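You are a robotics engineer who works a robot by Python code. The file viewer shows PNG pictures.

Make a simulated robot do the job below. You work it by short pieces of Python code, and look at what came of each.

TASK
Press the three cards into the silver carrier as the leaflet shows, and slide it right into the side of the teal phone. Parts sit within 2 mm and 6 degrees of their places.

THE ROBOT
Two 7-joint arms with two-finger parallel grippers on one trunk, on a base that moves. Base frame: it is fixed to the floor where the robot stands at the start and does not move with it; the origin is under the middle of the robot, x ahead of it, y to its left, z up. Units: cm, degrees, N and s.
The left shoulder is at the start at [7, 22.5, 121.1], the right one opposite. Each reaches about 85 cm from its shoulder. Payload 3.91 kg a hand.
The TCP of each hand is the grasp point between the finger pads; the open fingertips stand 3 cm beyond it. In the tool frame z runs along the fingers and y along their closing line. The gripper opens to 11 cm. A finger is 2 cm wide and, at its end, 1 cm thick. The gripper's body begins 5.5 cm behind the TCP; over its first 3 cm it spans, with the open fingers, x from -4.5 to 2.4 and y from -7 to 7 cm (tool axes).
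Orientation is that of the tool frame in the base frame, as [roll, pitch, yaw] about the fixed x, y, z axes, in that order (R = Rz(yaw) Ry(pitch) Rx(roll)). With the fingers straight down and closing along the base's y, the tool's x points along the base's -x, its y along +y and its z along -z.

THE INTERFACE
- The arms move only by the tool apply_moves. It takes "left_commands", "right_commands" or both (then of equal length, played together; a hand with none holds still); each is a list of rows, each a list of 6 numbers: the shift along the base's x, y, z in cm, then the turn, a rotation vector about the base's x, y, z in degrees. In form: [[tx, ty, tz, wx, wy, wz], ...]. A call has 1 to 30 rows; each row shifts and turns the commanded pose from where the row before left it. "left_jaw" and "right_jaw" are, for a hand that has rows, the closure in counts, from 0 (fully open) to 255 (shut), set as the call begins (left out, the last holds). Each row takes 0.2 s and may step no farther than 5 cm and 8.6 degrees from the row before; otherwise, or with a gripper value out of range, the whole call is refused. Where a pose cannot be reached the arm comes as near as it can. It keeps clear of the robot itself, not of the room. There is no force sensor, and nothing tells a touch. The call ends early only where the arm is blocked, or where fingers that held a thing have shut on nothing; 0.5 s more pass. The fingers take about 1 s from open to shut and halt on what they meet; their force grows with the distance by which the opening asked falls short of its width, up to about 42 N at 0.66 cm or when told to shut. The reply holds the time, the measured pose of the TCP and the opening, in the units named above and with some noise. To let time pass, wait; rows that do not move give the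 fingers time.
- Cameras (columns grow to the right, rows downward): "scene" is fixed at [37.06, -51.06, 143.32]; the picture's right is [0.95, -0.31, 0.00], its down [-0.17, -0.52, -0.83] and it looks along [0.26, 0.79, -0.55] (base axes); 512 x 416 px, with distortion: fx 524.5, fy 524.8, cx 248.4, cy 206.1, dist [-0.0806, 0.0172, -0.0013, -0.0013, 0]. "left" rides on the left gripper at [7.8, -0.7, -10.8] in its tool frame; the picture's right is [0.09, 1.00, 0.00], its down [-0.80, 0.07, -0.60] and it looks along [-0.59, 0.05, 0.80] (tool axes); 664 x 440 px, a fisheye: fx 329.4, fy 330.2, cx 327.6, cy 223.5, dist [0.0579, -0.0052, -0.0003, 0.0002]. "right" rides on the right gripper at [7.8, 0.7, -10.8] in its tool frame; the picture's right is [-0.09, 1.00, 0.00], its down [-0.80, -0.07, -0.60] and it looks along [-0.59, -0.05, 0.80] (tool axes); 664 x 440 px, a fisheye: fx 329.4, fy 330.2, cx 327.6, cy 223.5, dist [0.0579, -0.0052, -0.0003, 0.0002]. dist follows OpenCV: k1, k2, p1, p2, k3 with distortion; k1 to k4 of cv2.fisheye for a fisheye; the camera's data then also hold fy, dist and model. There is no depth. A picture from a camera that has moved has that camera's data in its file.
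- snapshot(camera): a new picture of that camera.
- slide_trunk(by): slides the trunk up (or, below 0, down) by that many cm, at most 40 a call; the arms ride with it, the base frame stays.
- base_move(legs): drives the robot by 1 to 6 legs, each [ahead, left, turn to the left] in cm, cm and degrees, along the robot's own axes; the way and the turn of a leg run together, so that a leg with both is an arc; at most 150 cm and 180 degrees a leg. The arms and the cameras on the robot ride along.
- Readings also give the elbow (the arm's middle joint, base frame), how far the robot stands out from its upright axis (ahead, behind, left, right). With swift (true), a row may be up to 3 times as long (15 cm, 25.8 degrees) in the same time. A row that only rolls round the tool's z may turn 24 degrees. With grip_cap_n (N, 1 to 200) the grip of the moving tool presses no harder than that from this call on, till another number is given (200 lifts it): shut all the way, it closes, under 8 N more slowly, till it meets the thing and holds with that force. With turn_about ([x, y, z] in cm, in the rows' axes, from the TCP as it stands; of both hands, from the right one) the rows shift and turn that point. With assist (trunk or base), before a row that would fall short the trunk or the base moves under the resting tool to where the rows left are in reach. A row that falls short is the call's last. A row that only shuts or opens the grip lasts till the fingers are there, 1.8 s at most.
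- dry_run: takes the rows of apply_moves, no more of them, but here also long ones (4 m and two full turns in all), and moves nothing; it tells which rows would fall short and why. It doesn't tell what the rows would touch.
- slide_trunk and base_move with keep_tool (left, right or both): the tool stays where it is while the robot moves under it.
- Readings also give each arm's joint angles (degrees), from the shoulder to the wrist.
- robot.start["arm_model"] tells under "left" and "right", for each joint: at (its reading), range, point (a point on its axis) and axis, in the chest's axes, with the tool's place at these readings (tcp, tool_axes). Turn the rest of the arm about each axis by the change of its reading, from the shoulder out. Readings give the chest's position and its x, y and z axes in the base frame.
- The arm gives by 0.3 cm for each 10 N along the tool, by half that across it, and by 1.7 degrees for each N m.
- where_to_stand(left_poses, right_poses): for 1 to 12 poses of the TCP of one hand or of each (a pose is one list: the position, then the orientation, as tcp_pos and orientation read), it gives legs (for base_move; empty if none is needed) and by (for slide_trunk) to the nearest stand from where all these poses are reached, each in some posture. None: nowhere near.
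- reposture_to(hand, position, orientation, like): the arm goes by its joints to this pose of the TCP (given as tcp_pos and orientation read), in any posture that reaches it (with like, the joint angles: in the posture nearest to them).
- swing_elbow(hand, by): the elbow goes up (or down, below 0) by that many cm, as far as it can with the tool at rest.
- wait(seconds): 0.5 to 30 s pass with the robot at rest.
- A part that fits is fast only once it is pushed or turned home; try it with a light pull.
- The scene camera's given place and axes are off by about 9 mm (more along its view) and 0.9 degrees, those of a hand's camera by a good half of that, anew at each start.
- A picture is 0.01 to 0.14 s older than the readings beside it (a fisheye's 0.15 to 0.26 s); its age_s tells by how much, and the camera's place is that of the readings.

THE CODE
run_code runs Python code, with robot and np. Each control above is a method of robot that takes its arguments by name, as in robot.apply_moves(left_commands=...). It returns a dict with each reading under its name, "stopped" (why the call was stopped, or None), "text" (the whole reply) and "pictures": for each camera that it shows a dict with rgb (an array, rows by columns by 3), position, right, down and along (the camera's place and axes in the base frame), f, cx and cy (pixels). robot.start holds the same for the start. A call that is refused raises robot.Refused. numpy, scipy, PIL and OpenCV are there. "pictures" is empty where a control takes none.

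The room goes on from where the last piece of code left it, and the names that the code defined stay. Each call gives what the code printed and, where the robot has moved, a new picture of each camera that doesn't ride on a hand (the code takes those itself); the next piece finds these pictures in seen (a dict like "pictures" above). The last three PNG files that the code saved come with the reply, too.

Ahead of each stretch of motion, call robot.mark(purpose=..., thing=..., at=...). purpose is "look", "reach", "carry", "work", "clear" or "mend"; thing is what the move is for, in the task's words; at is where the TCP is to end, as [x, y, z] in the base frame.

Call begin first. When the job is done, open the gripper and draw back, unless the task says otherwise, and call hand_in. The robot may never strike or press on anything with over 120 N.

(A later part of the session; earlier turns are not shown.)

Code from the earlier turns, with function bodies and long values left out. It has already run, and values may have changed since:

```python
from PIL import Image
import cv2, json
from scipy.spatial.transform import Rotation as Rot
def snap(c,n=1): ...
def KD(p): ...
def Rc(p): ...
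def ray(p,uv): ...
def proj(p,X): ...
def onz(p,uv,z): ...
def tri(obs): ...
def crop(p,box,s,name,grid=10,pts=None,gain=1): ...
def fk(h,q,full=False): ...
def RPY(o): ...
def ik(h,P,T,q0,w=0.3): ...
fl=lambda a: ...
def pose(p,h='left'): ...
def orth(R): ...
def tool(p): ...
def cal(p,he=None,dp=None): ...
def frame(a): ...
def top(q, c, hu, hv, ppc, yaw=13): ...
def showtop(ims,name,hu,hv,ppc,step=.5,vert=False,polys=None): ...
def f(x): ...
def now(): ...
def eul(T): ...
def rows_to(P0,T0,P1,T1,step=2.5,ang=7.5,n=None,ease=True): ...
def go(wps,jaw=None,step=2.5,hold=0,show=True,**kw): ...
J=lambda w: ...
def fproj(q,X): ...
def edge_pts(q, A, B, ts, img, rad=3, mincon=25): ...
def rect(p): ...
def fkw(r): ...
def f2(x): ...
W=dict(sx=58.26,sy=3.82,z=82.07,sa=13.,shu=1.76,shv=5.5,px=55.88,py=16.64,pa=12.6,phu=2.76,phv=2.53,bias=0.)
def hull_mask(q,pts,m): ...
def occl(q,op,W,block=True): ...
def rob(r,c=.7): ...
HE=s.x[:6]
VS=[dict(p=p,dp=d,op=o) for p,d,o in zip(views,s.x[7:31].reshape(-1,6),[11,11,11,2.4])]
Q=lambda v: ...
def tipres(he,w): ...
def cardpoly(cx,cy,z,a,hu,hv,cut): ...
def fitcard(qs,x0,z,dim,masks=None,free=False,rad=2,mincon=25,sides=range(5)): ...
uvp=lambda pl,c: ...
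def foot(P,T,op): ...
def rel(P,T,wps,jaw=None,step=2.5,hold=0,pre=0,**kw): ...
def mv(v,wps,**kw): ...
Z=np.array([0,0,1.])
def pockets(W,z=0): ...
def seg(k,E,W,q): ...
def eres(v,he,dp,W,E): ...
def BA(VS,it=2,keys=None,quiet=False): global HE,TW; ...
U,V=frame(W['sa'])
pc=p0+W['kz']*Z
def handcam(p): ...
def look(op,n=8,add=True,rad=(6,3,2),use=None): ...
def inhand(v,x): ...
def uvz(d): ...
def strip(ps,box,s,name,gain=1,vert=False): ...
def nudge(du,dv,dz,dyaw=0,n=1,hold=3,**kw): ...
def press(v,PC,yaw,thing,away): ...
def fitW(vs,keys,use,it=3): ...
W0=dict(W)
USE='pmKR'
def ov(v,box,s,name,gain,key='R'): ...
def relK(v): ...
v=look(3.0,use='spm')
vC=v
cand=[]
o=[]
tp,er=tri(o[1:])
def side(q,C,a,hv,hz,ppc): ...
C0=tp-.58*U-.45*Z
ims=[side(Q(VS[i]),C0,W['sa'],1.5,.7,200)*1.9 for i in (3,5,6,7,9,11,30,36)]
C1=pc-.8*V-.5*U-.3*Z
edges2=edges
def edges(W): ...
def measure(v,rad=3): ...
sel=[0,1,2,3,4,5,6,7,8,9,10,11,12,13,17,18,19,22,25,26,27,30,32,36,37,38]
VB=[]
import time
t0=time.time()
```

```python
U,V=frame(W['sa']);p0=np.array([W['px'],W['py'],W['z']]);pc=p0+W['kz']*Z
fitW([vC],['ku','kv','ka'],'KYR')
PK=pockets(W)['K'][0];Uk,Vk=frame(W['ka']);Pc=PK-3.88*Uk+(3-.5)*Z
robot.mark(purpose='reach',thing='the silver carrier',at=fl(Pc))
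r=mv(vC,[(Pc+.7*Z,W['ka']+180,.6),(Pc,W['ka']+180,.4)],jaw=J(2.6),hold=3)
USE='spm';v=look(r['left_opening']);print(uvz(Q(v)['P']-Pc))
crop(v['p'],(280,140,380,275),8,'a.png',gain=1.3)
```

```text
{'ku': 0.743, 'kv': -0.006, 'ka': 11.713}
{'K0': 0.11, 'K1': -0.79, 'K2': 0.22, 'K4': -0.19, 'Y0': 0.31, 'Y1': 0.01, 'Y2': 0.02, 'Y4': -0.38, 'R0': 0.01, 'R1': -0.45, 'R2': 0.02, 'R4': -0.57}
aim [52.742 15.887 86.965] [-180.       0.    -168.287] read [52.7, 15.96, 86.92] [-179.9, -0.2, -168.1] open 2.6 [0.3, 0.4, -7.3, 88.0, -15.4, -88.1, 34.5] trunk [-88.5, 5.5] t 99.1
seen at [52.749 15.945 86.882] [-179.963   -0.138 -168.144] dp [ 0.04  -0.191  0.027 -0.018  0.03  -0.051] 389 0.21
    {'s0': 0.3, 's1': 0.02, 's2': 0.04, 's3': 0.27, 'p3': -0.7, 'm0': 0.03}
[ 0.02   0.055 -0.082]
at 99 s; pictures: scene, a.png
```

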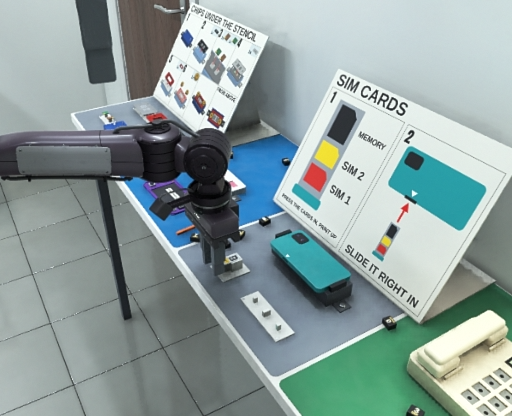

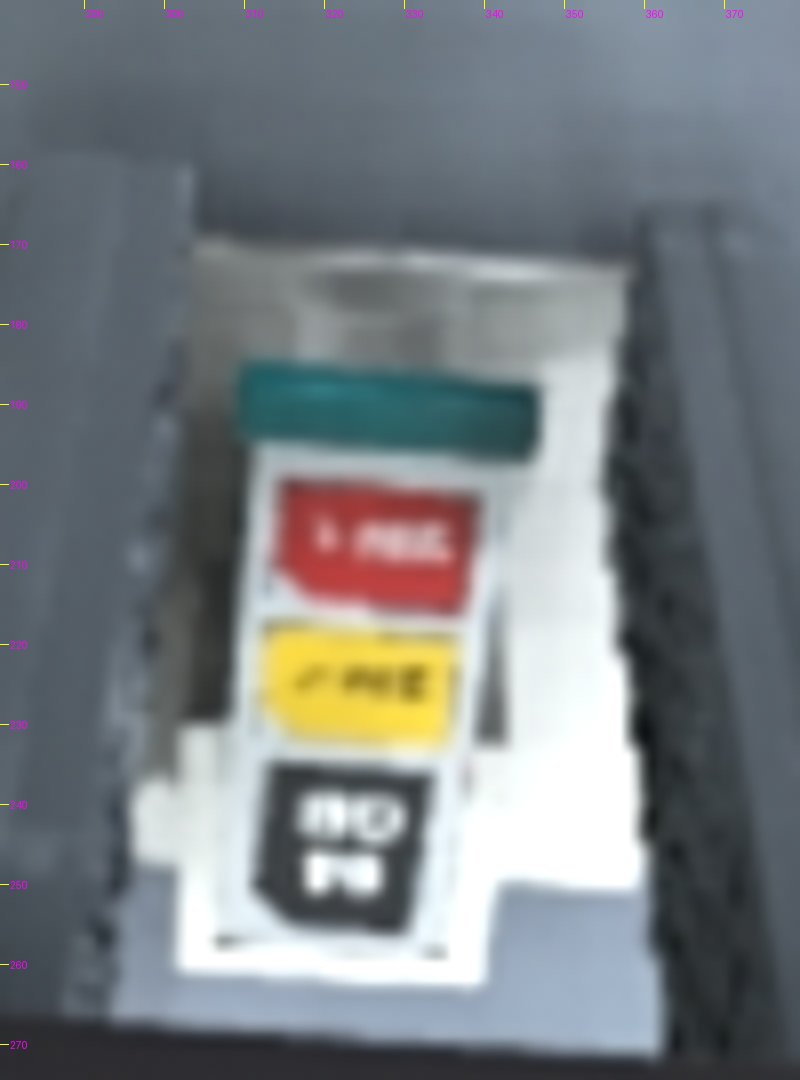

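```python
G=[v['p']]
r=robot.apply_moves(left_commands=[[0]*6]*5,left_jaw=255,grip_cap_n=7);print(r['stopped'],r['left_opening'])
vG=look(r['left_opening']);G.append(vG['p'])
F0=np.array([W['fx'],W['fy'],W['fz']]);Uf,Vf=frame(W['fa'])
if 1.65<r['left_opening']<2:
    robot.mark(purpose='carry',thing='the silver carrier',at=fl(F0-5*Uf+2.5*Z))
    r=robot.apply_moves(left_commands=[[0,0,.15,0,0,0],[0,0,.3,0,0,0],[0,0,.4,0,0,0],[0,0,.25,0,0,0]]+[[0]*6]*2,left_jaw=255,grip_cap_n=12);print(r['stopped'],r['left_opening'])
    v=look(r['left_opening']);G.append(v['p'])
strip(G,(298,175,358,272),8,'a.png',1.2)
```

```text
None 1.86
seen at [52.723 15.916 86.787] [-179.582    0.234 -168.203] dp [ 0.07  -0.082  0.054  0.018 -0.026 -0.075] 378 0.21
    {'s0': 0.16, 's1': 0.11, 's2': 0.13, 's3': 0.26, 'p3': -1.08, 'm0': 0.01}
None 1.82
seen at [52.724 16.015 87.843] [-179.613    0.124 -168.219] dp [-0.074 -0.06  -0.012 -0.074  0.005 -0.076] 372 0.19
    {'s0': 0.21, 's1': 0.02, 's2': 0.11, 's3': 0.21, 'p3': -0.68, 'm0': 0.03}
at 102 s; pictures: scene, a.png
```

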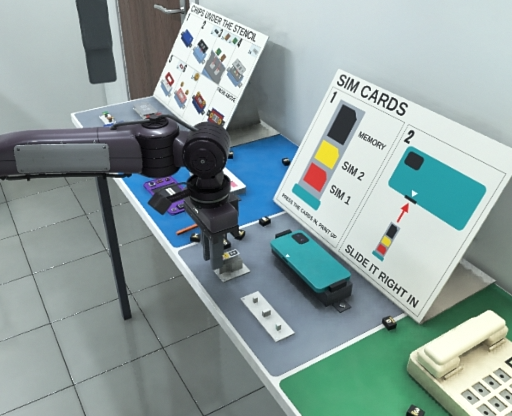

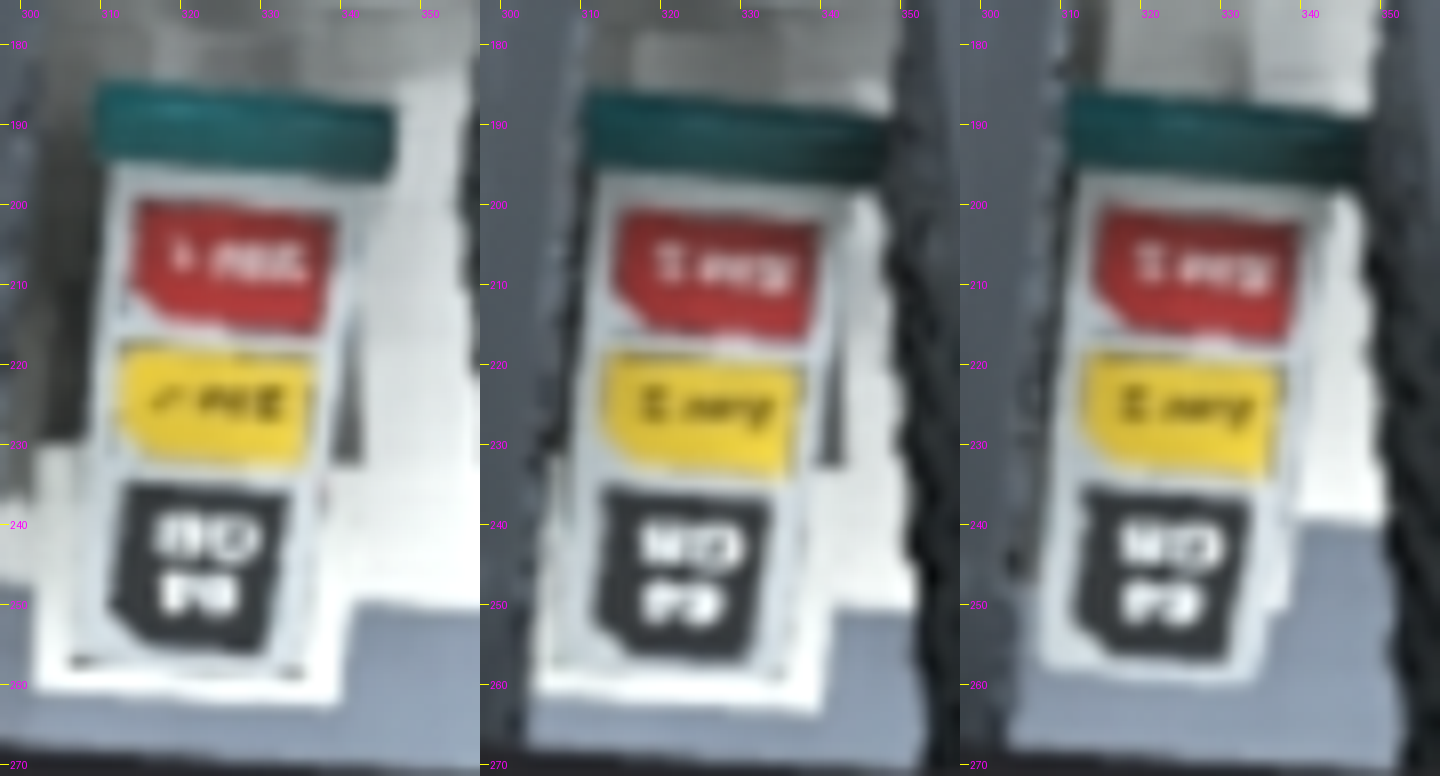

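```python
fitW([vG],['ku','kv','ka'],'KYR')
PK=pockets(W)['K'][0];Uk,Vk=frame(W['ka']);qG=Q(vG)
print('tip',[(np.dot(x-PK,Uk),np.dot(x-PK,Vk)) for x in onz(qG,[(307.3,257.8),(334.3,259.8)],PK[2])],'nest',uvz(onz(qG,(340.3,263.6),PK[2])-pc),'cap',uvz(onz(qG,(329,196.7),PK[2]+.1)-PK),uvz(onz(qG,(329.5,187),PK[2]-.28)-PK))
tipT=qG['T'].T@(PK+.94*Uk-.09*Z-qG['P']);RT=qG['T'].T@np.array([Uk,Vk,Z]).T
Tg=np.array([Uf,Vf,Z]).T@RT.T;print(tipT,eul(Tg))
def state(v):
    q=Q(v);d=q['P']+q['T']@tipT-F0;A=np.array([Uf,Vf,Z])
    e=A@d;w=np.degrees(Rot.from_matrix(A@q['T']@RT).as_rotvec());print('tip uvz',e,'roll,pitch,yaw',w);return e,w
Pg=F0-.55*Uf-Tg@tipT;P=Q(v)['P']
r=mv(v,[(P+.3*Z+.4*U-.3*V,Q(v)['T'],.7),(Pg-1.2*Uf+.2*Z,Tg,.9),(Pg,Tg,.45)],hold=4)
T0=RPY([180,0,90]);HELD=[T0@(tipT+RT@[u,w,z])+3*Z for u in(-4.7,0.05) for w in(-.95,.95) for z in(-.1,.1)]
USE='spm';v=look(r['left_opening']);state(v)
crop(v['p'],(0,0,664,440),2,'a.png',grid=50)
slot=[F0+a*.91*Vf+b*.18*Z for a in(-1,1) for b in(-1,1)]
crop(v['p'],(290,230,360,275),16,'b.png',gain=1.5,pts=fproj(Q(v),slot),grid=5)
```

```text
{'ku': 0.745, 'kv': -0.064, 'ka': 10.524}
{'K0': 0.15, 'K1': -0.19, 'K2': 0.47, 'K4': -0.79, 'Y0': 0.3, 'Y1': 0.21, 'Y2': 0.22, 'Y4': -0.09, 'R0': 0.2, 'R1': -0.24, 'R2': 0.32, 'R4': -0.08}
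tip [(np.float64(0.8988427073572648), np.float64(-0.7619298794508386)), (np.float64(0.8729963187020738), np.float64(0.7740090048151479))] nest [1.918 1.045 0.   ] cap [-3.344  0.141  0.1  ] [-3.666  0.139 -0.28 ]
[-4.825 -0.099  2.433] [-179.582    0.234 -166.02 ]
aim [59.322 11.373 87.734] [-179.582    0.234 -166.02 ] read [59.19, 11.26, 87.89] [-179.7, 0.2, -166.4] open 1.82 [13.8, -2.7, -12.4, 73.7, -11.3, -87.1, 37.6] trunk [-88.5, 5.5] t 105.7
seen at [59.176 11.345 87.894] [-179.584    0.224 -166.285] dp [-0.085 -0.089  0.092 -0.133  0.007 -0.04 ] 522 0.12
    {'s0': 0.02, 's1': 0.01, 's2': 0.22, 's3': 0.02, 'p0': 0.01, 'p1': 0.01, 'p3': 0.01, 'm0': 0.01}
tip uvz [-0.7   -0.018  0.159] roll,pitch,yaw [ 0.001  0.01  -0.265]
at 106 s; pictures: scene, a.png, b.png
```

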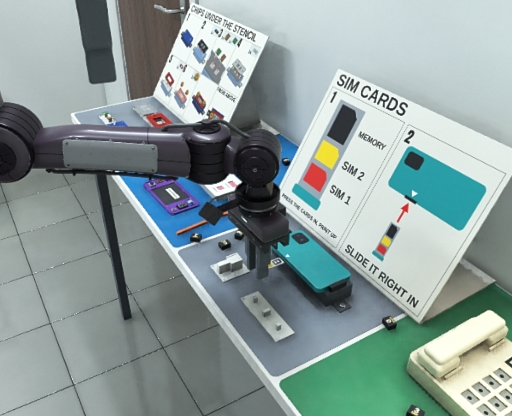

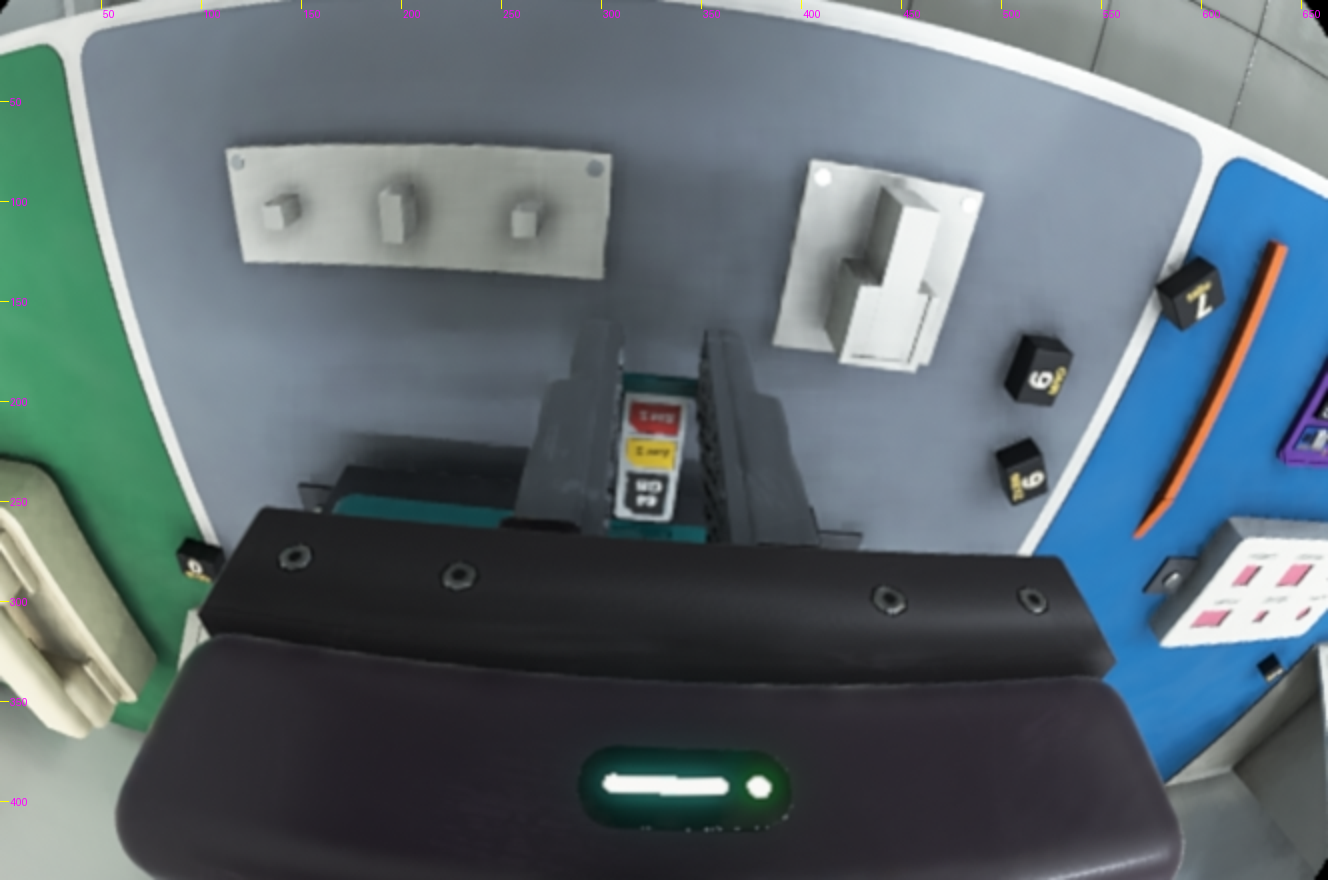

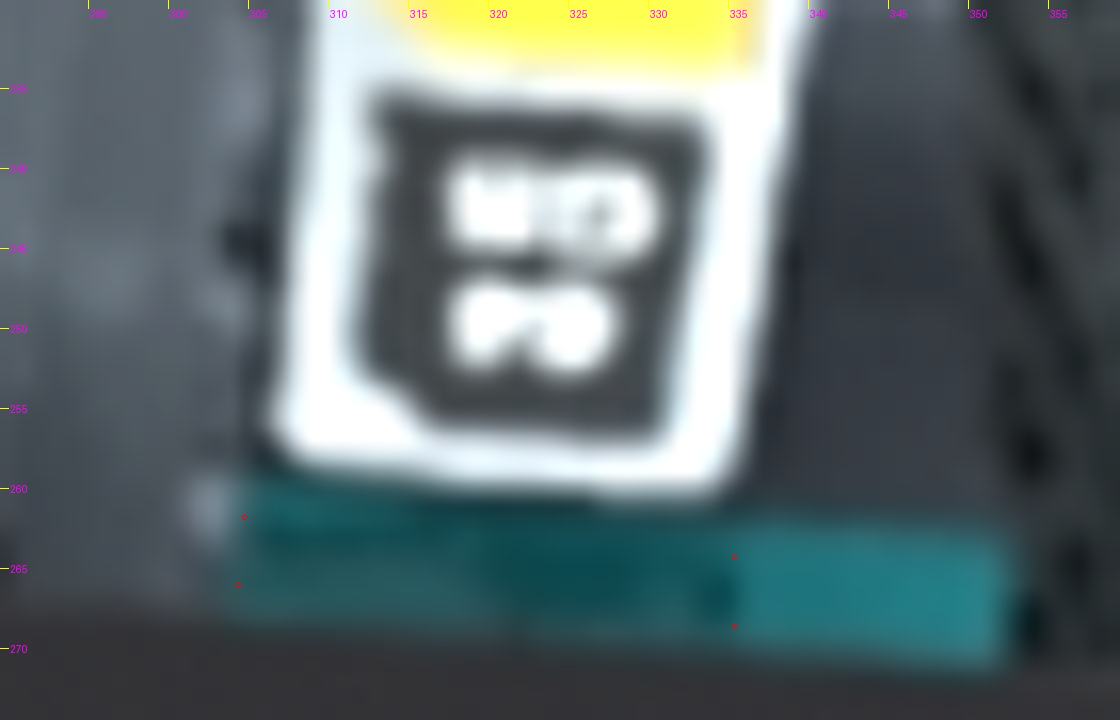

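```python
tipT=tipT-RT@[.03,0,0]
r=nudge(.42,.01,-.13,.15,n=2,hold=4)
v=look(r['left_opening'],use='spmf');e,w=state(v)
crop(v['p'],(290,230,360,275),16,'b.png',gain=1.5,pts=fproj(Q(v),slot),grid=5)
S=snap('scene',6);crop(S,(250,240,310,290),16,'c.png',gain=1.3,grid=5)
```

```text
None 1.82 [59.66, 11.52, 87.66] 107.0
seen at [59.617 11.533 87.715] [-179.568    0.177 -165.799] dp [-0.15  -0.117  0.018  0.029 -0.006 -0.11 ] 546 0.11
    {'s0': 0.01, 's1': 0.01, 's2': 0.12, 's3': 0.01, 'p0': 0.11, 'p1': 0.05, 'p3': 0.01, 'm0': 0.01, 'f0': -0.08, 'f1': -0.03}
tip uvz [-0.26   0.108 -0.024] roll,pitch,yaw [-0.016  0.057  0.221]
at 107 s; pictures: scene, b.png, c.png
```

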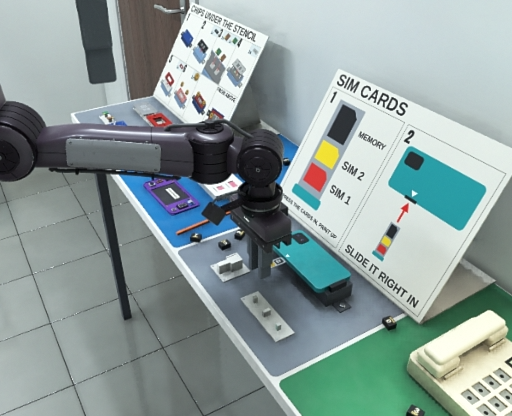

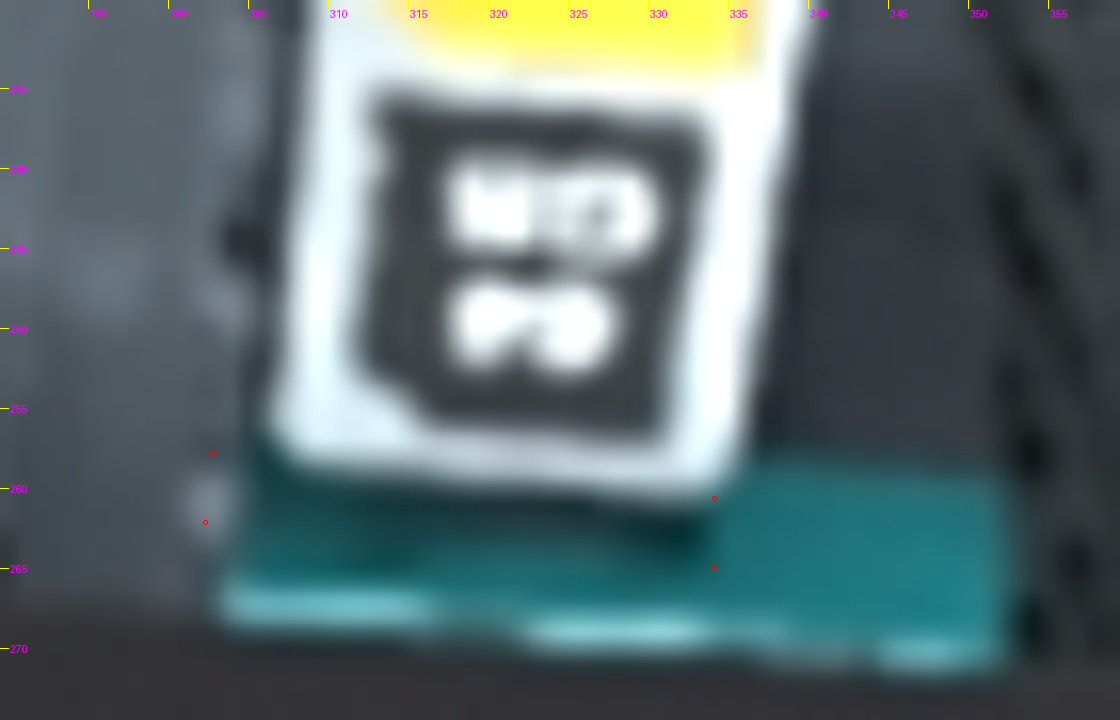

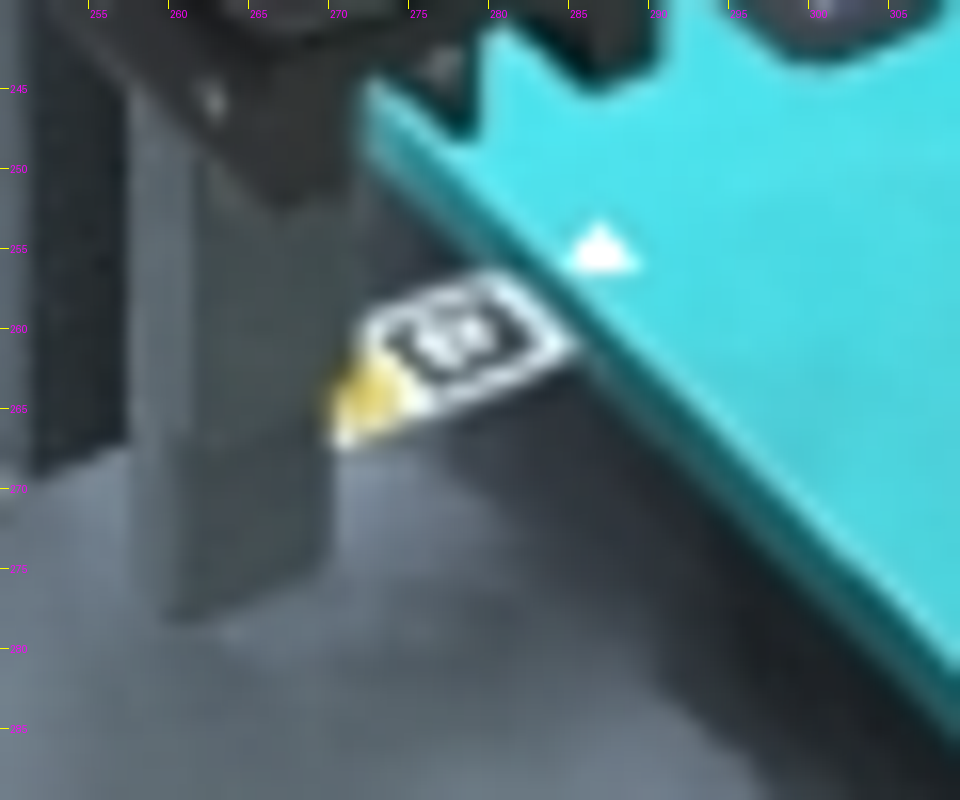

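```python
r=nudge(.13,-.1,.02,-.1,n=1,hold=4)
v=look(r['left_opening'],use='spmf');e,w=state(v)
crop(v['p'],(290,230,360,275),16,'b.png',gain=1.5,pts=fproj(Q(v),slot),grid=5)
```

```text
None 1.82 [59.78, 11.29, 87.61] 108.1
seen at [59.695 11.405 87.732] [-179.626    0.202 -165.795] dp [ 0.034  0.052  0.053 -0.061 -0.051 -0.062] 552 0.11
    {'s0': 0.02, 's1': 0.01, 's2': 0.01, 's3': 0.01, 'p0': 0.02, 'p1': 0.11, 'p3': 0.02, 'm0': 0.02, 'f0': 0.01, 'f1': 0.0}
tip uvz [-0.21  -0.03  -0.005] roll,pitch,yaw [0.043 0.033 0.225]
at 108 s; pictures: scene, b.png
```

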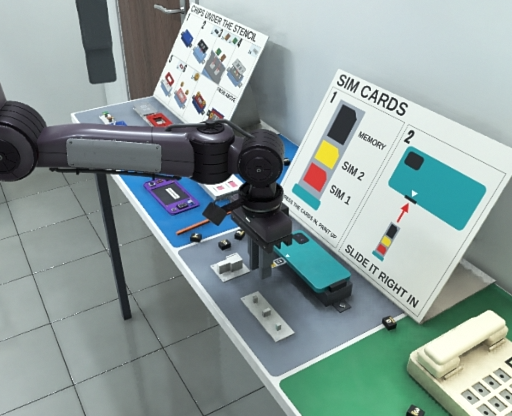

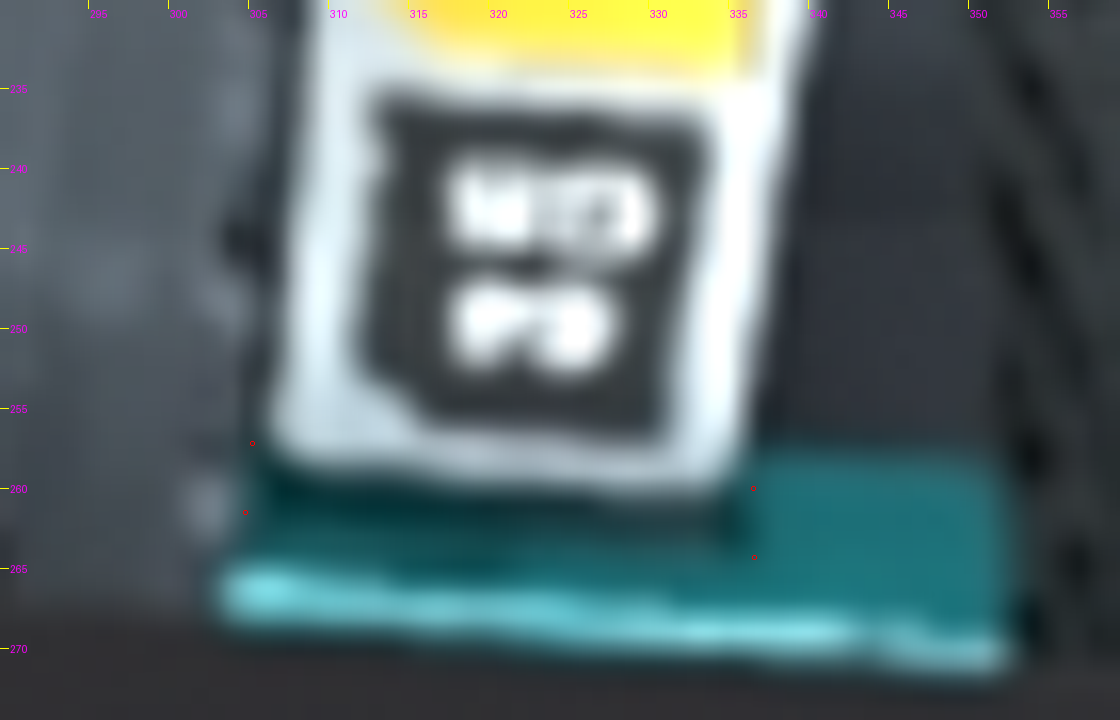

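```python
r=nudge(.6,0,0,0,n=4,hold=2)
v=look(r['left_opening'],use='spmf');e,w=state(v)
crop(v['p'],(285,180,365,275),10,'b.png',gain=1.4,pts=fproj(Q(v),slot),grid=5)
```

```text
None 1.82 [60.34, 11.45, 87.73] 110.0
seen at [60.36  11.466 87.794] [-179.65     0.197 -165.701] dp [-0.096  0.071  0.055 -0.211 -0.105 -0.044] 551 0.11
    {'s0': 0.01, 's1': 0.01, 's2': 0.11, 's3': 0.01, 'p0': 0.02, 'p1': 0.01, 'p3': 0.01, 'm0': 0.02, 'f0': -0.08, 'f1': -0.09}
tip uvz [ 0.451 -0.108  0.056] roll,pitch,yaw [0.067 0.039 0.319]
at 110 s; pictures: scene, b.png
```

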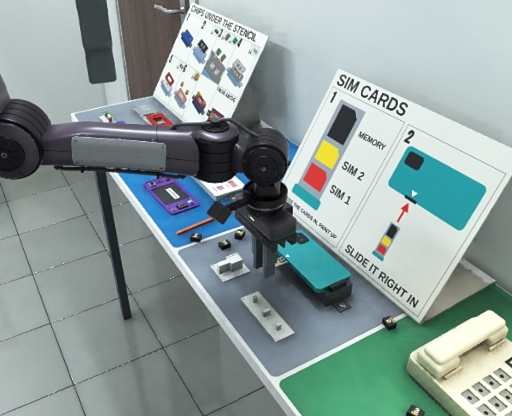

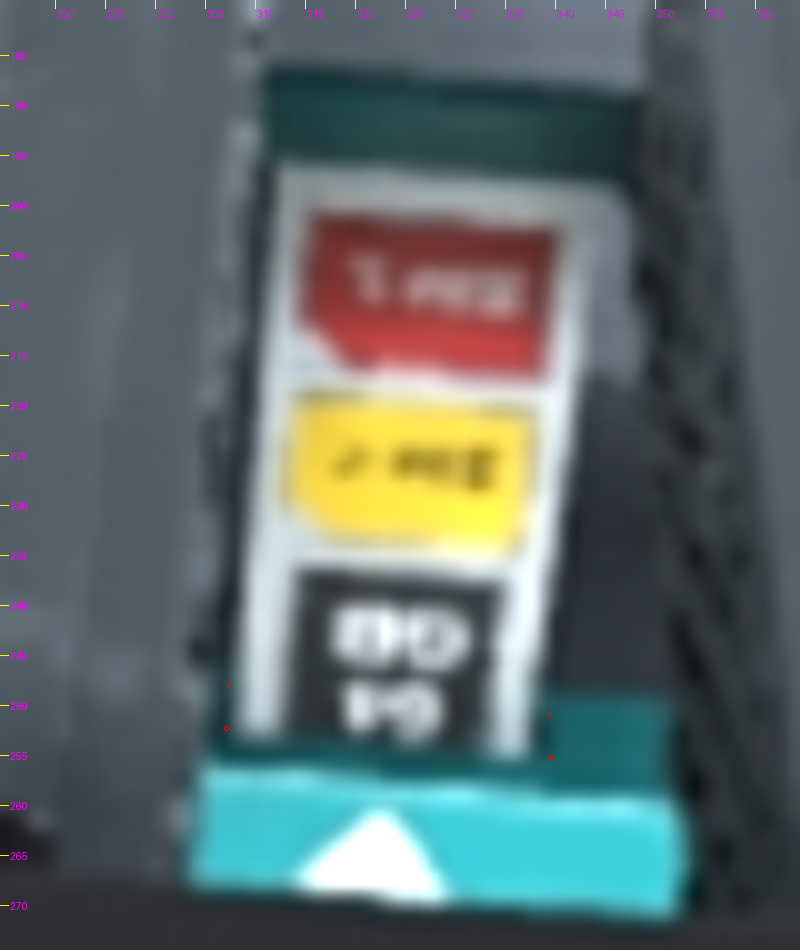

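```python
robot.mark(purpose='work',thing='the silver carrier',at=fl(F0+3.6*Uf-Tg@tipT))
r=nudge(1.5,.09,-.02,-.1,n=6,hold=1)
v=look(r['left_opening'],use='spmf');e,w=state(v);G=[v['p']]
if e[0]>1.7:
    r=nudge(3.6-e[0],-.6*e[1],-.6*(e[2]-.02),0,n=6,hold=2)
    v=look(r['left_opening'],use='spmf');e,w=state(v);G.append(v['p'])
strip(G,(290,175,365,275),8,'b.png',1.4)
```

```text
None 1.82 [61.79, 11.73, 87.66] 111.8
seen at [61.722 11.77  87.785] [-179.743   -0.004 -166.128] dp [-0.185 -0.04   0.106 -0.078 -0.008  0.051] 542 0.1
    {'s0': 0.02, 's1': -0.09, 's2': 0.13, 's3': 0.02, 'p0': 0.01, 'p1': 0.1, 'p3': 0.01, 'f0': 0.01, 'f1': -0.09}
tip uvz [ 1.838 -0.143  0.03 ] roll,pitch,yaw [ 0.155  0.241 -0.108]
None 1.82 [63.47, 12.23, 87.72] 113.4
seen at [63.472 12.293 87.781] [-179.682    0.212 -166.194] dp [ 0.001 -0.031 -0.027 -0.13  -0.025 -0.131] 347 0.09
    {'s0': 0.01, 's1': 0.01, 's2': 0.12, 'p0': 0.01, 'p1': 0.06, 'f0': 0.02, 'f1': 0.01}
tip uvz [ 3.669 -0.026  0.044] roll,pitch,yaw [ 0.099  0.023 -0.173]
at 113 s; pictures: scene, b.png
```

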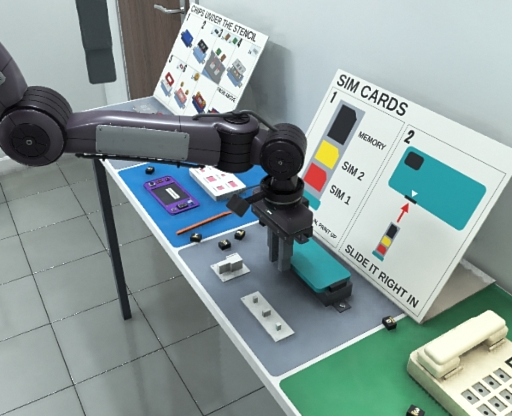

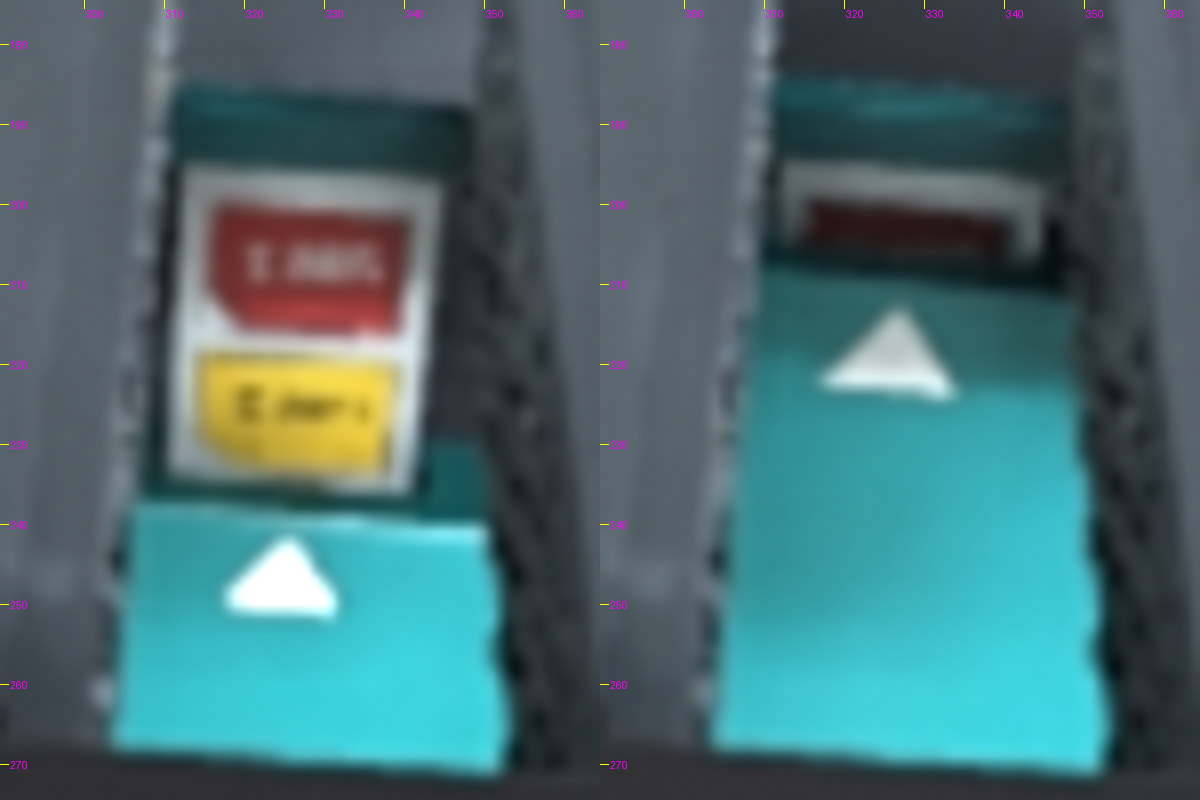

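```python
def fe(v):
    e=np.array([Uf,Vf,Z])@(Q(v)['P']+Q(v)['T']@[0,0,2.43]-F0);print('finger centre',e);return e
e=fe(v)
robot.mark(purpose='work',thing='the silver carrier',at=fl(F0-1.3*Uf+2.43*Z))
d=-1.25*Uf/3
r=robot.apply_moves(left_commands=[[0]*6]*3+[fl(np.r_[d,0,0,-.37])]*3+[[0]*6],left_jaw=J(2.6));print(r['stopped'],r['left_opening'])
v=look(r['left_opening'],use='spmf');e=fe(v);G=[v['p']];HELD=None;vo=v
showtop([top(Q(v),F0+.19*Z,2,2,160,W['fa'])*1.6],'a.png',2,2,160,step=.25)
strip(G,(290,165,365,265),8,'b.png',1.4)
```

```text
finger centre [-1.127 -0.02   0.029]
None 2.61
seen at [62.384 12.019 87.645] [-179.804    0.008 -167.083] dp [ 0.057  0.02   0.003 -0.052 -0.064  0.084] 551 0.09
    {'s0': 0.02, 's1': -0.09, 's2': 0.11, 's3': 0.01, 'p0': 0.02, 'p1': 0.11, 'p3': 0.11, 'f0': 0.01, 'f1': -0.09}
finger centre [-2.257 -0.042 -0.107]
at 115 s; pictures: scene, a.png, b.png
```

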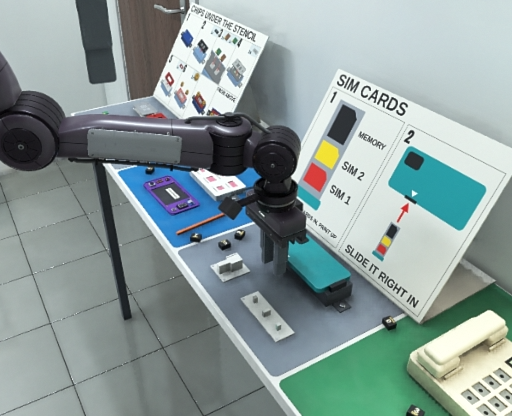

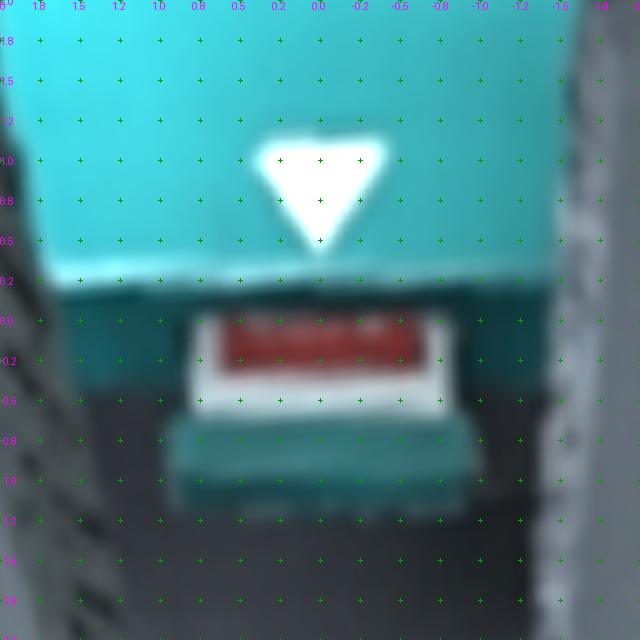

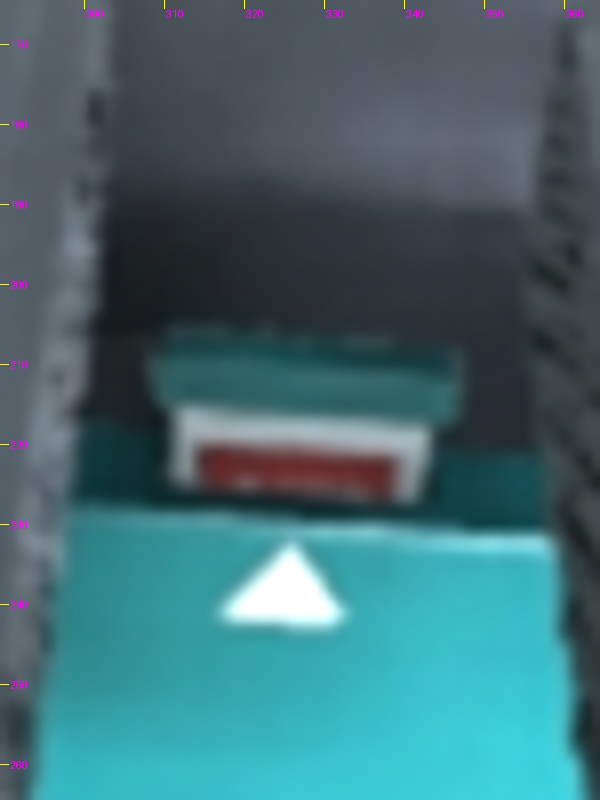

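```python
d=(1.15*Uf+.1*Z+.03*Vf)/6
r=robot.apply_moves(left_commands=[[0]*6]*3+[fl(np.r_[d,0,0,0])]*6+[[0]*6]*3,left_jaw=255,grip_cap_n=20);print(r['stopped'],r['left_opening'])
v=look(r['left_opening'],use='spmf');e=fe(v)
crop(v['p'],(0,0,664,440),2,'a.png',grid=50)
```

```text
None 0.03
seen at [63.131 12.29  87.801] [-179.86    -0.323 -167.263] dp [-0.117 -0.13   0.014 -0.02  -0.059 -0.024] 402 0.11
    {'s0': 0.02, 's1': 0.01, 's2': 0.02, 's3': 0.12, 'p0': 0.01, 'p1': 0.12, 'p3': 0.0, 'f0': 0.01, 'f1': -0.09}
finger centre [-1.483  0.06   0.049]
at 120 s; pictures: scene, a.png
```

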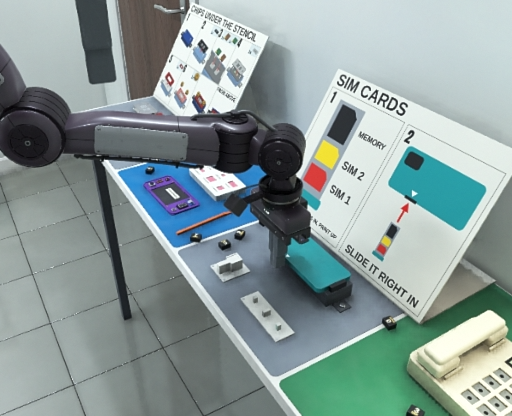

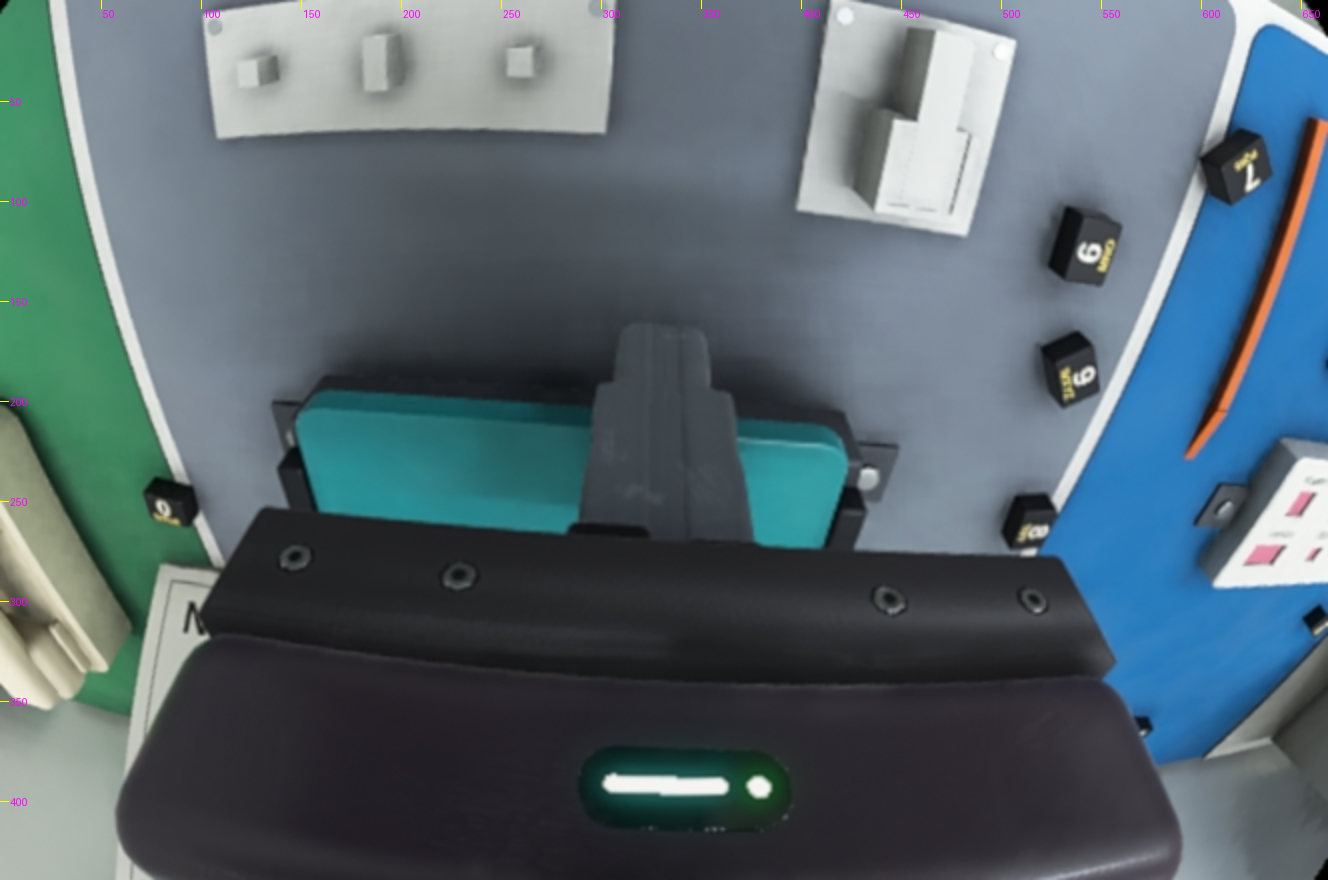

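```python
r=nudge(.28,0,0,n=2,hold=3)
v=look(r['left_opening'],use='spmf');e=fe(v)
```

```text
None 0.03 [63.12, 12.31, 87.76] 121.5
seen at [63.168 12.296 87.806] [ 179.998   -0.851 -167.297] dp [-0.098  0.058  0.039  0.077 -0.044 -0.08 ] 394 0.1
    {'s0': 0.01, 's1': 0.01, 's2': 0.01, 's3': 0.02, 'p0': 0.02, 'p1': 0.07, 'p3': 0.1, 'f0': 0.01, 'f1': -0.09}
finger centre [-1.467  0.064  0.054]
at 122 s; pictures: scene
```

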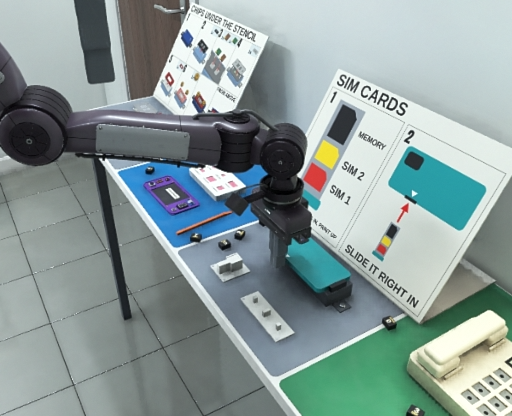

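```python
d=-.85*Uf/2
r=robot.apply_moves(left_commands=[fl(np.r_[d,0,0,0])]*2)
r=robot.apply_moves(left_commands=[[0]*6]*3,left_jaw=J(2.7))
v=look(r['left_opening'],n=16,use='spmf');e=fe(v)
showtop([top(Q(x),F0+.19*Z,2,2,160,W['fa'])*1.8 for x in(vo,v)],'a.png',2,2,160,step=.2)
strip([v['p']],(290,175,365,245),12,'b.png',2)
```

```text
seen at [62.833 12.151 87.845] [-179.973    0.317 -167.241] dp [-0.089 -0.042  0.005  0.019 -0.016  0.057] 472 0.1
    {'s0': 0.01, 's1': 0.02, 's2': 0.1, 's3': 0.01, 'p0': 0.0, 'p1': 0.04, 'p3': 0.02, 'f0': 0.07, 'f1': -0.02, 'f2': -1.33}
finger centre [-1.777 -0.005  0.093]
at 124 s; pictures: scene, a.png, b.png
```

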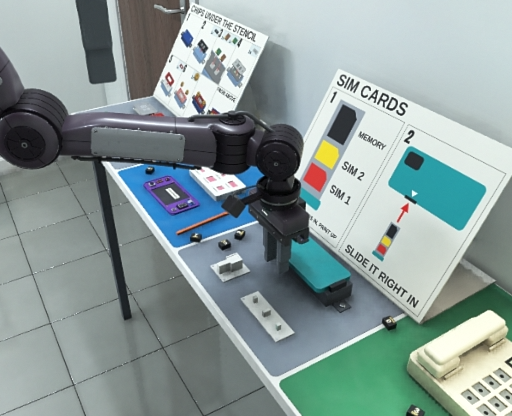

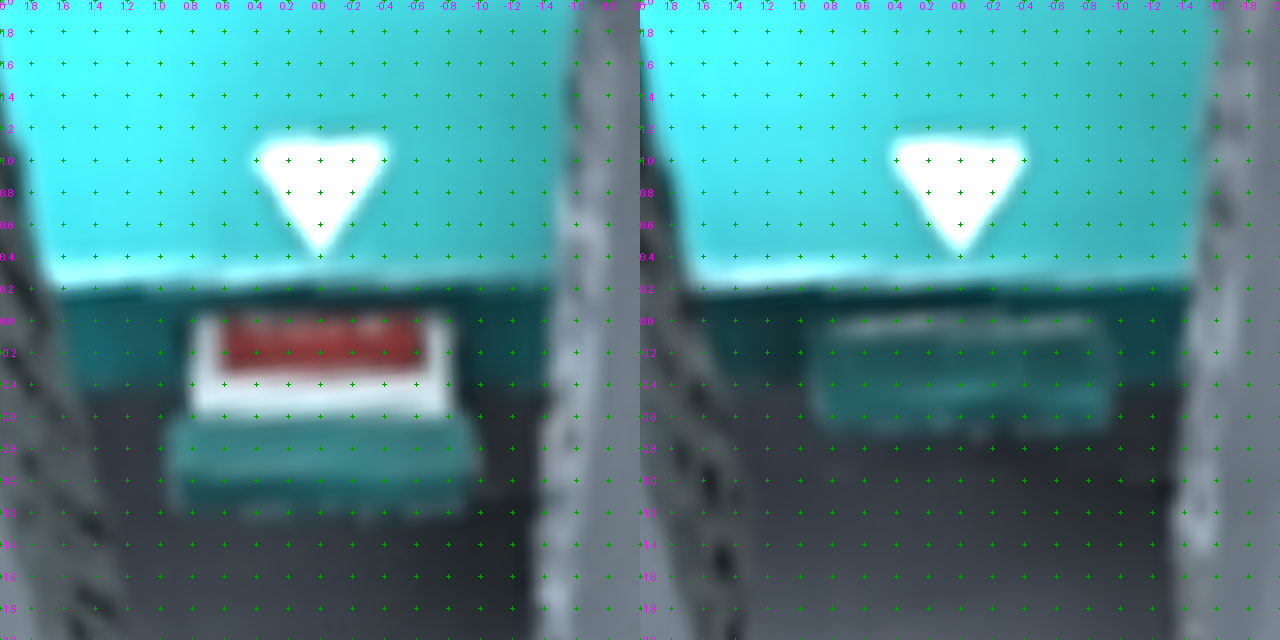

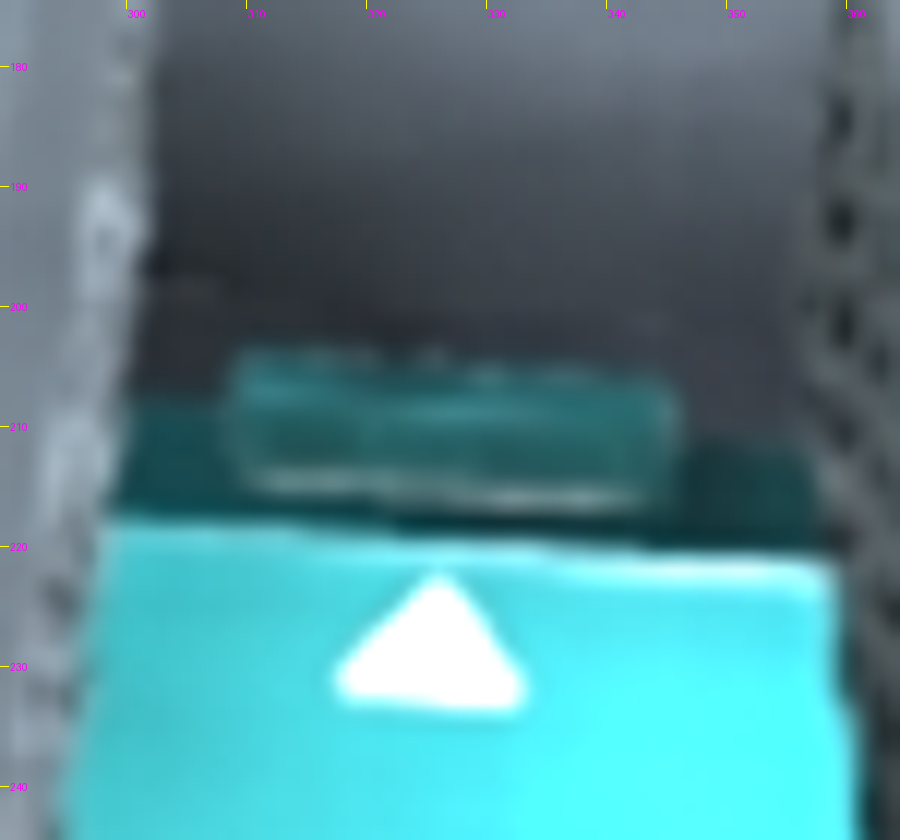

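```python
vh=v
robot.mark(purpose='work',thing='the silver carrier',at=fl(F0-1.15*Uf+2.43*Z))
r=nudge(.62,0,-.05,n=2,hold=2)
v=look(r['left_opening'],use='spmf');e=fe(v)
if e[0]>-1.3:
    r=robot.apply_moves(left_commands=[[0]*6]*6,left_jaw=255,grip_cap_n=1.5);print(r['stopped'],r['left_opening'])
    v=look(r['left_opening'],use='spmf');e=fe(v);va=v
    if r['left_opening']<2:
        r=nudge(-.22,0,0,n=2,hold=2)
        v=look(r['left_opening'],use='spmf');e=fe(v)
    showtop([top(Q(x),F0+.19*Z,1.5,1.3,160,W['fa'])*1.8 for x in(vh,va,v)],'a.png',1.5,1.3,160,step=.2)
```

```text
None 2.72 [63.66, 12.16, 87.76] 125.2
seen at [63.557 12.324 87.815] [-179.889    0.155 -167.289] dp [-0.034 -0.011  0.042 -0.104 -0.088 -0.006] 352 0.11
    {'s0': 0.01, 's1': 0.01, 's2': 0.01, 'p0': 0.01, 'p1': 0.01, 'f0': 0.01, 'f1': -0.09}
finger centre [-1.04   0.001  0.063]
None 1.88
seen at [63.561 12.326 87.86 ] [-179.83     0.069 -167.354] dp [-0.042 -0.009  0.048 -0.116 -0.078 -0.006] 355 0.11
    {'s0': 0.02, 's1': 0.02, 's2': 0.03, 'p0': 0.01, 'p1': 0.02, 'f0': 0.01, 'f1': -0.14}
finger centre [-1.039 -0.001  0.108]
None 1.88 [63.36, 12.26, 87.75] 128.3
seen at [63.347 12.289 87.889] [-179.855    0.153 -167.367] dp [ 0.002 -0.063  0.037 -0.092 -0.085 -0.052] 361 0.11
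    {'s0': 0.01, 's1': 0.01, 's2': 0.09, 'p0': 0.02, 'p1': 0.0, 'f0': 0.01, 'f1': -0.09}
finger centre [-1.253  0.012  0.137]
at 128 s; pictures: scene, a.png
```

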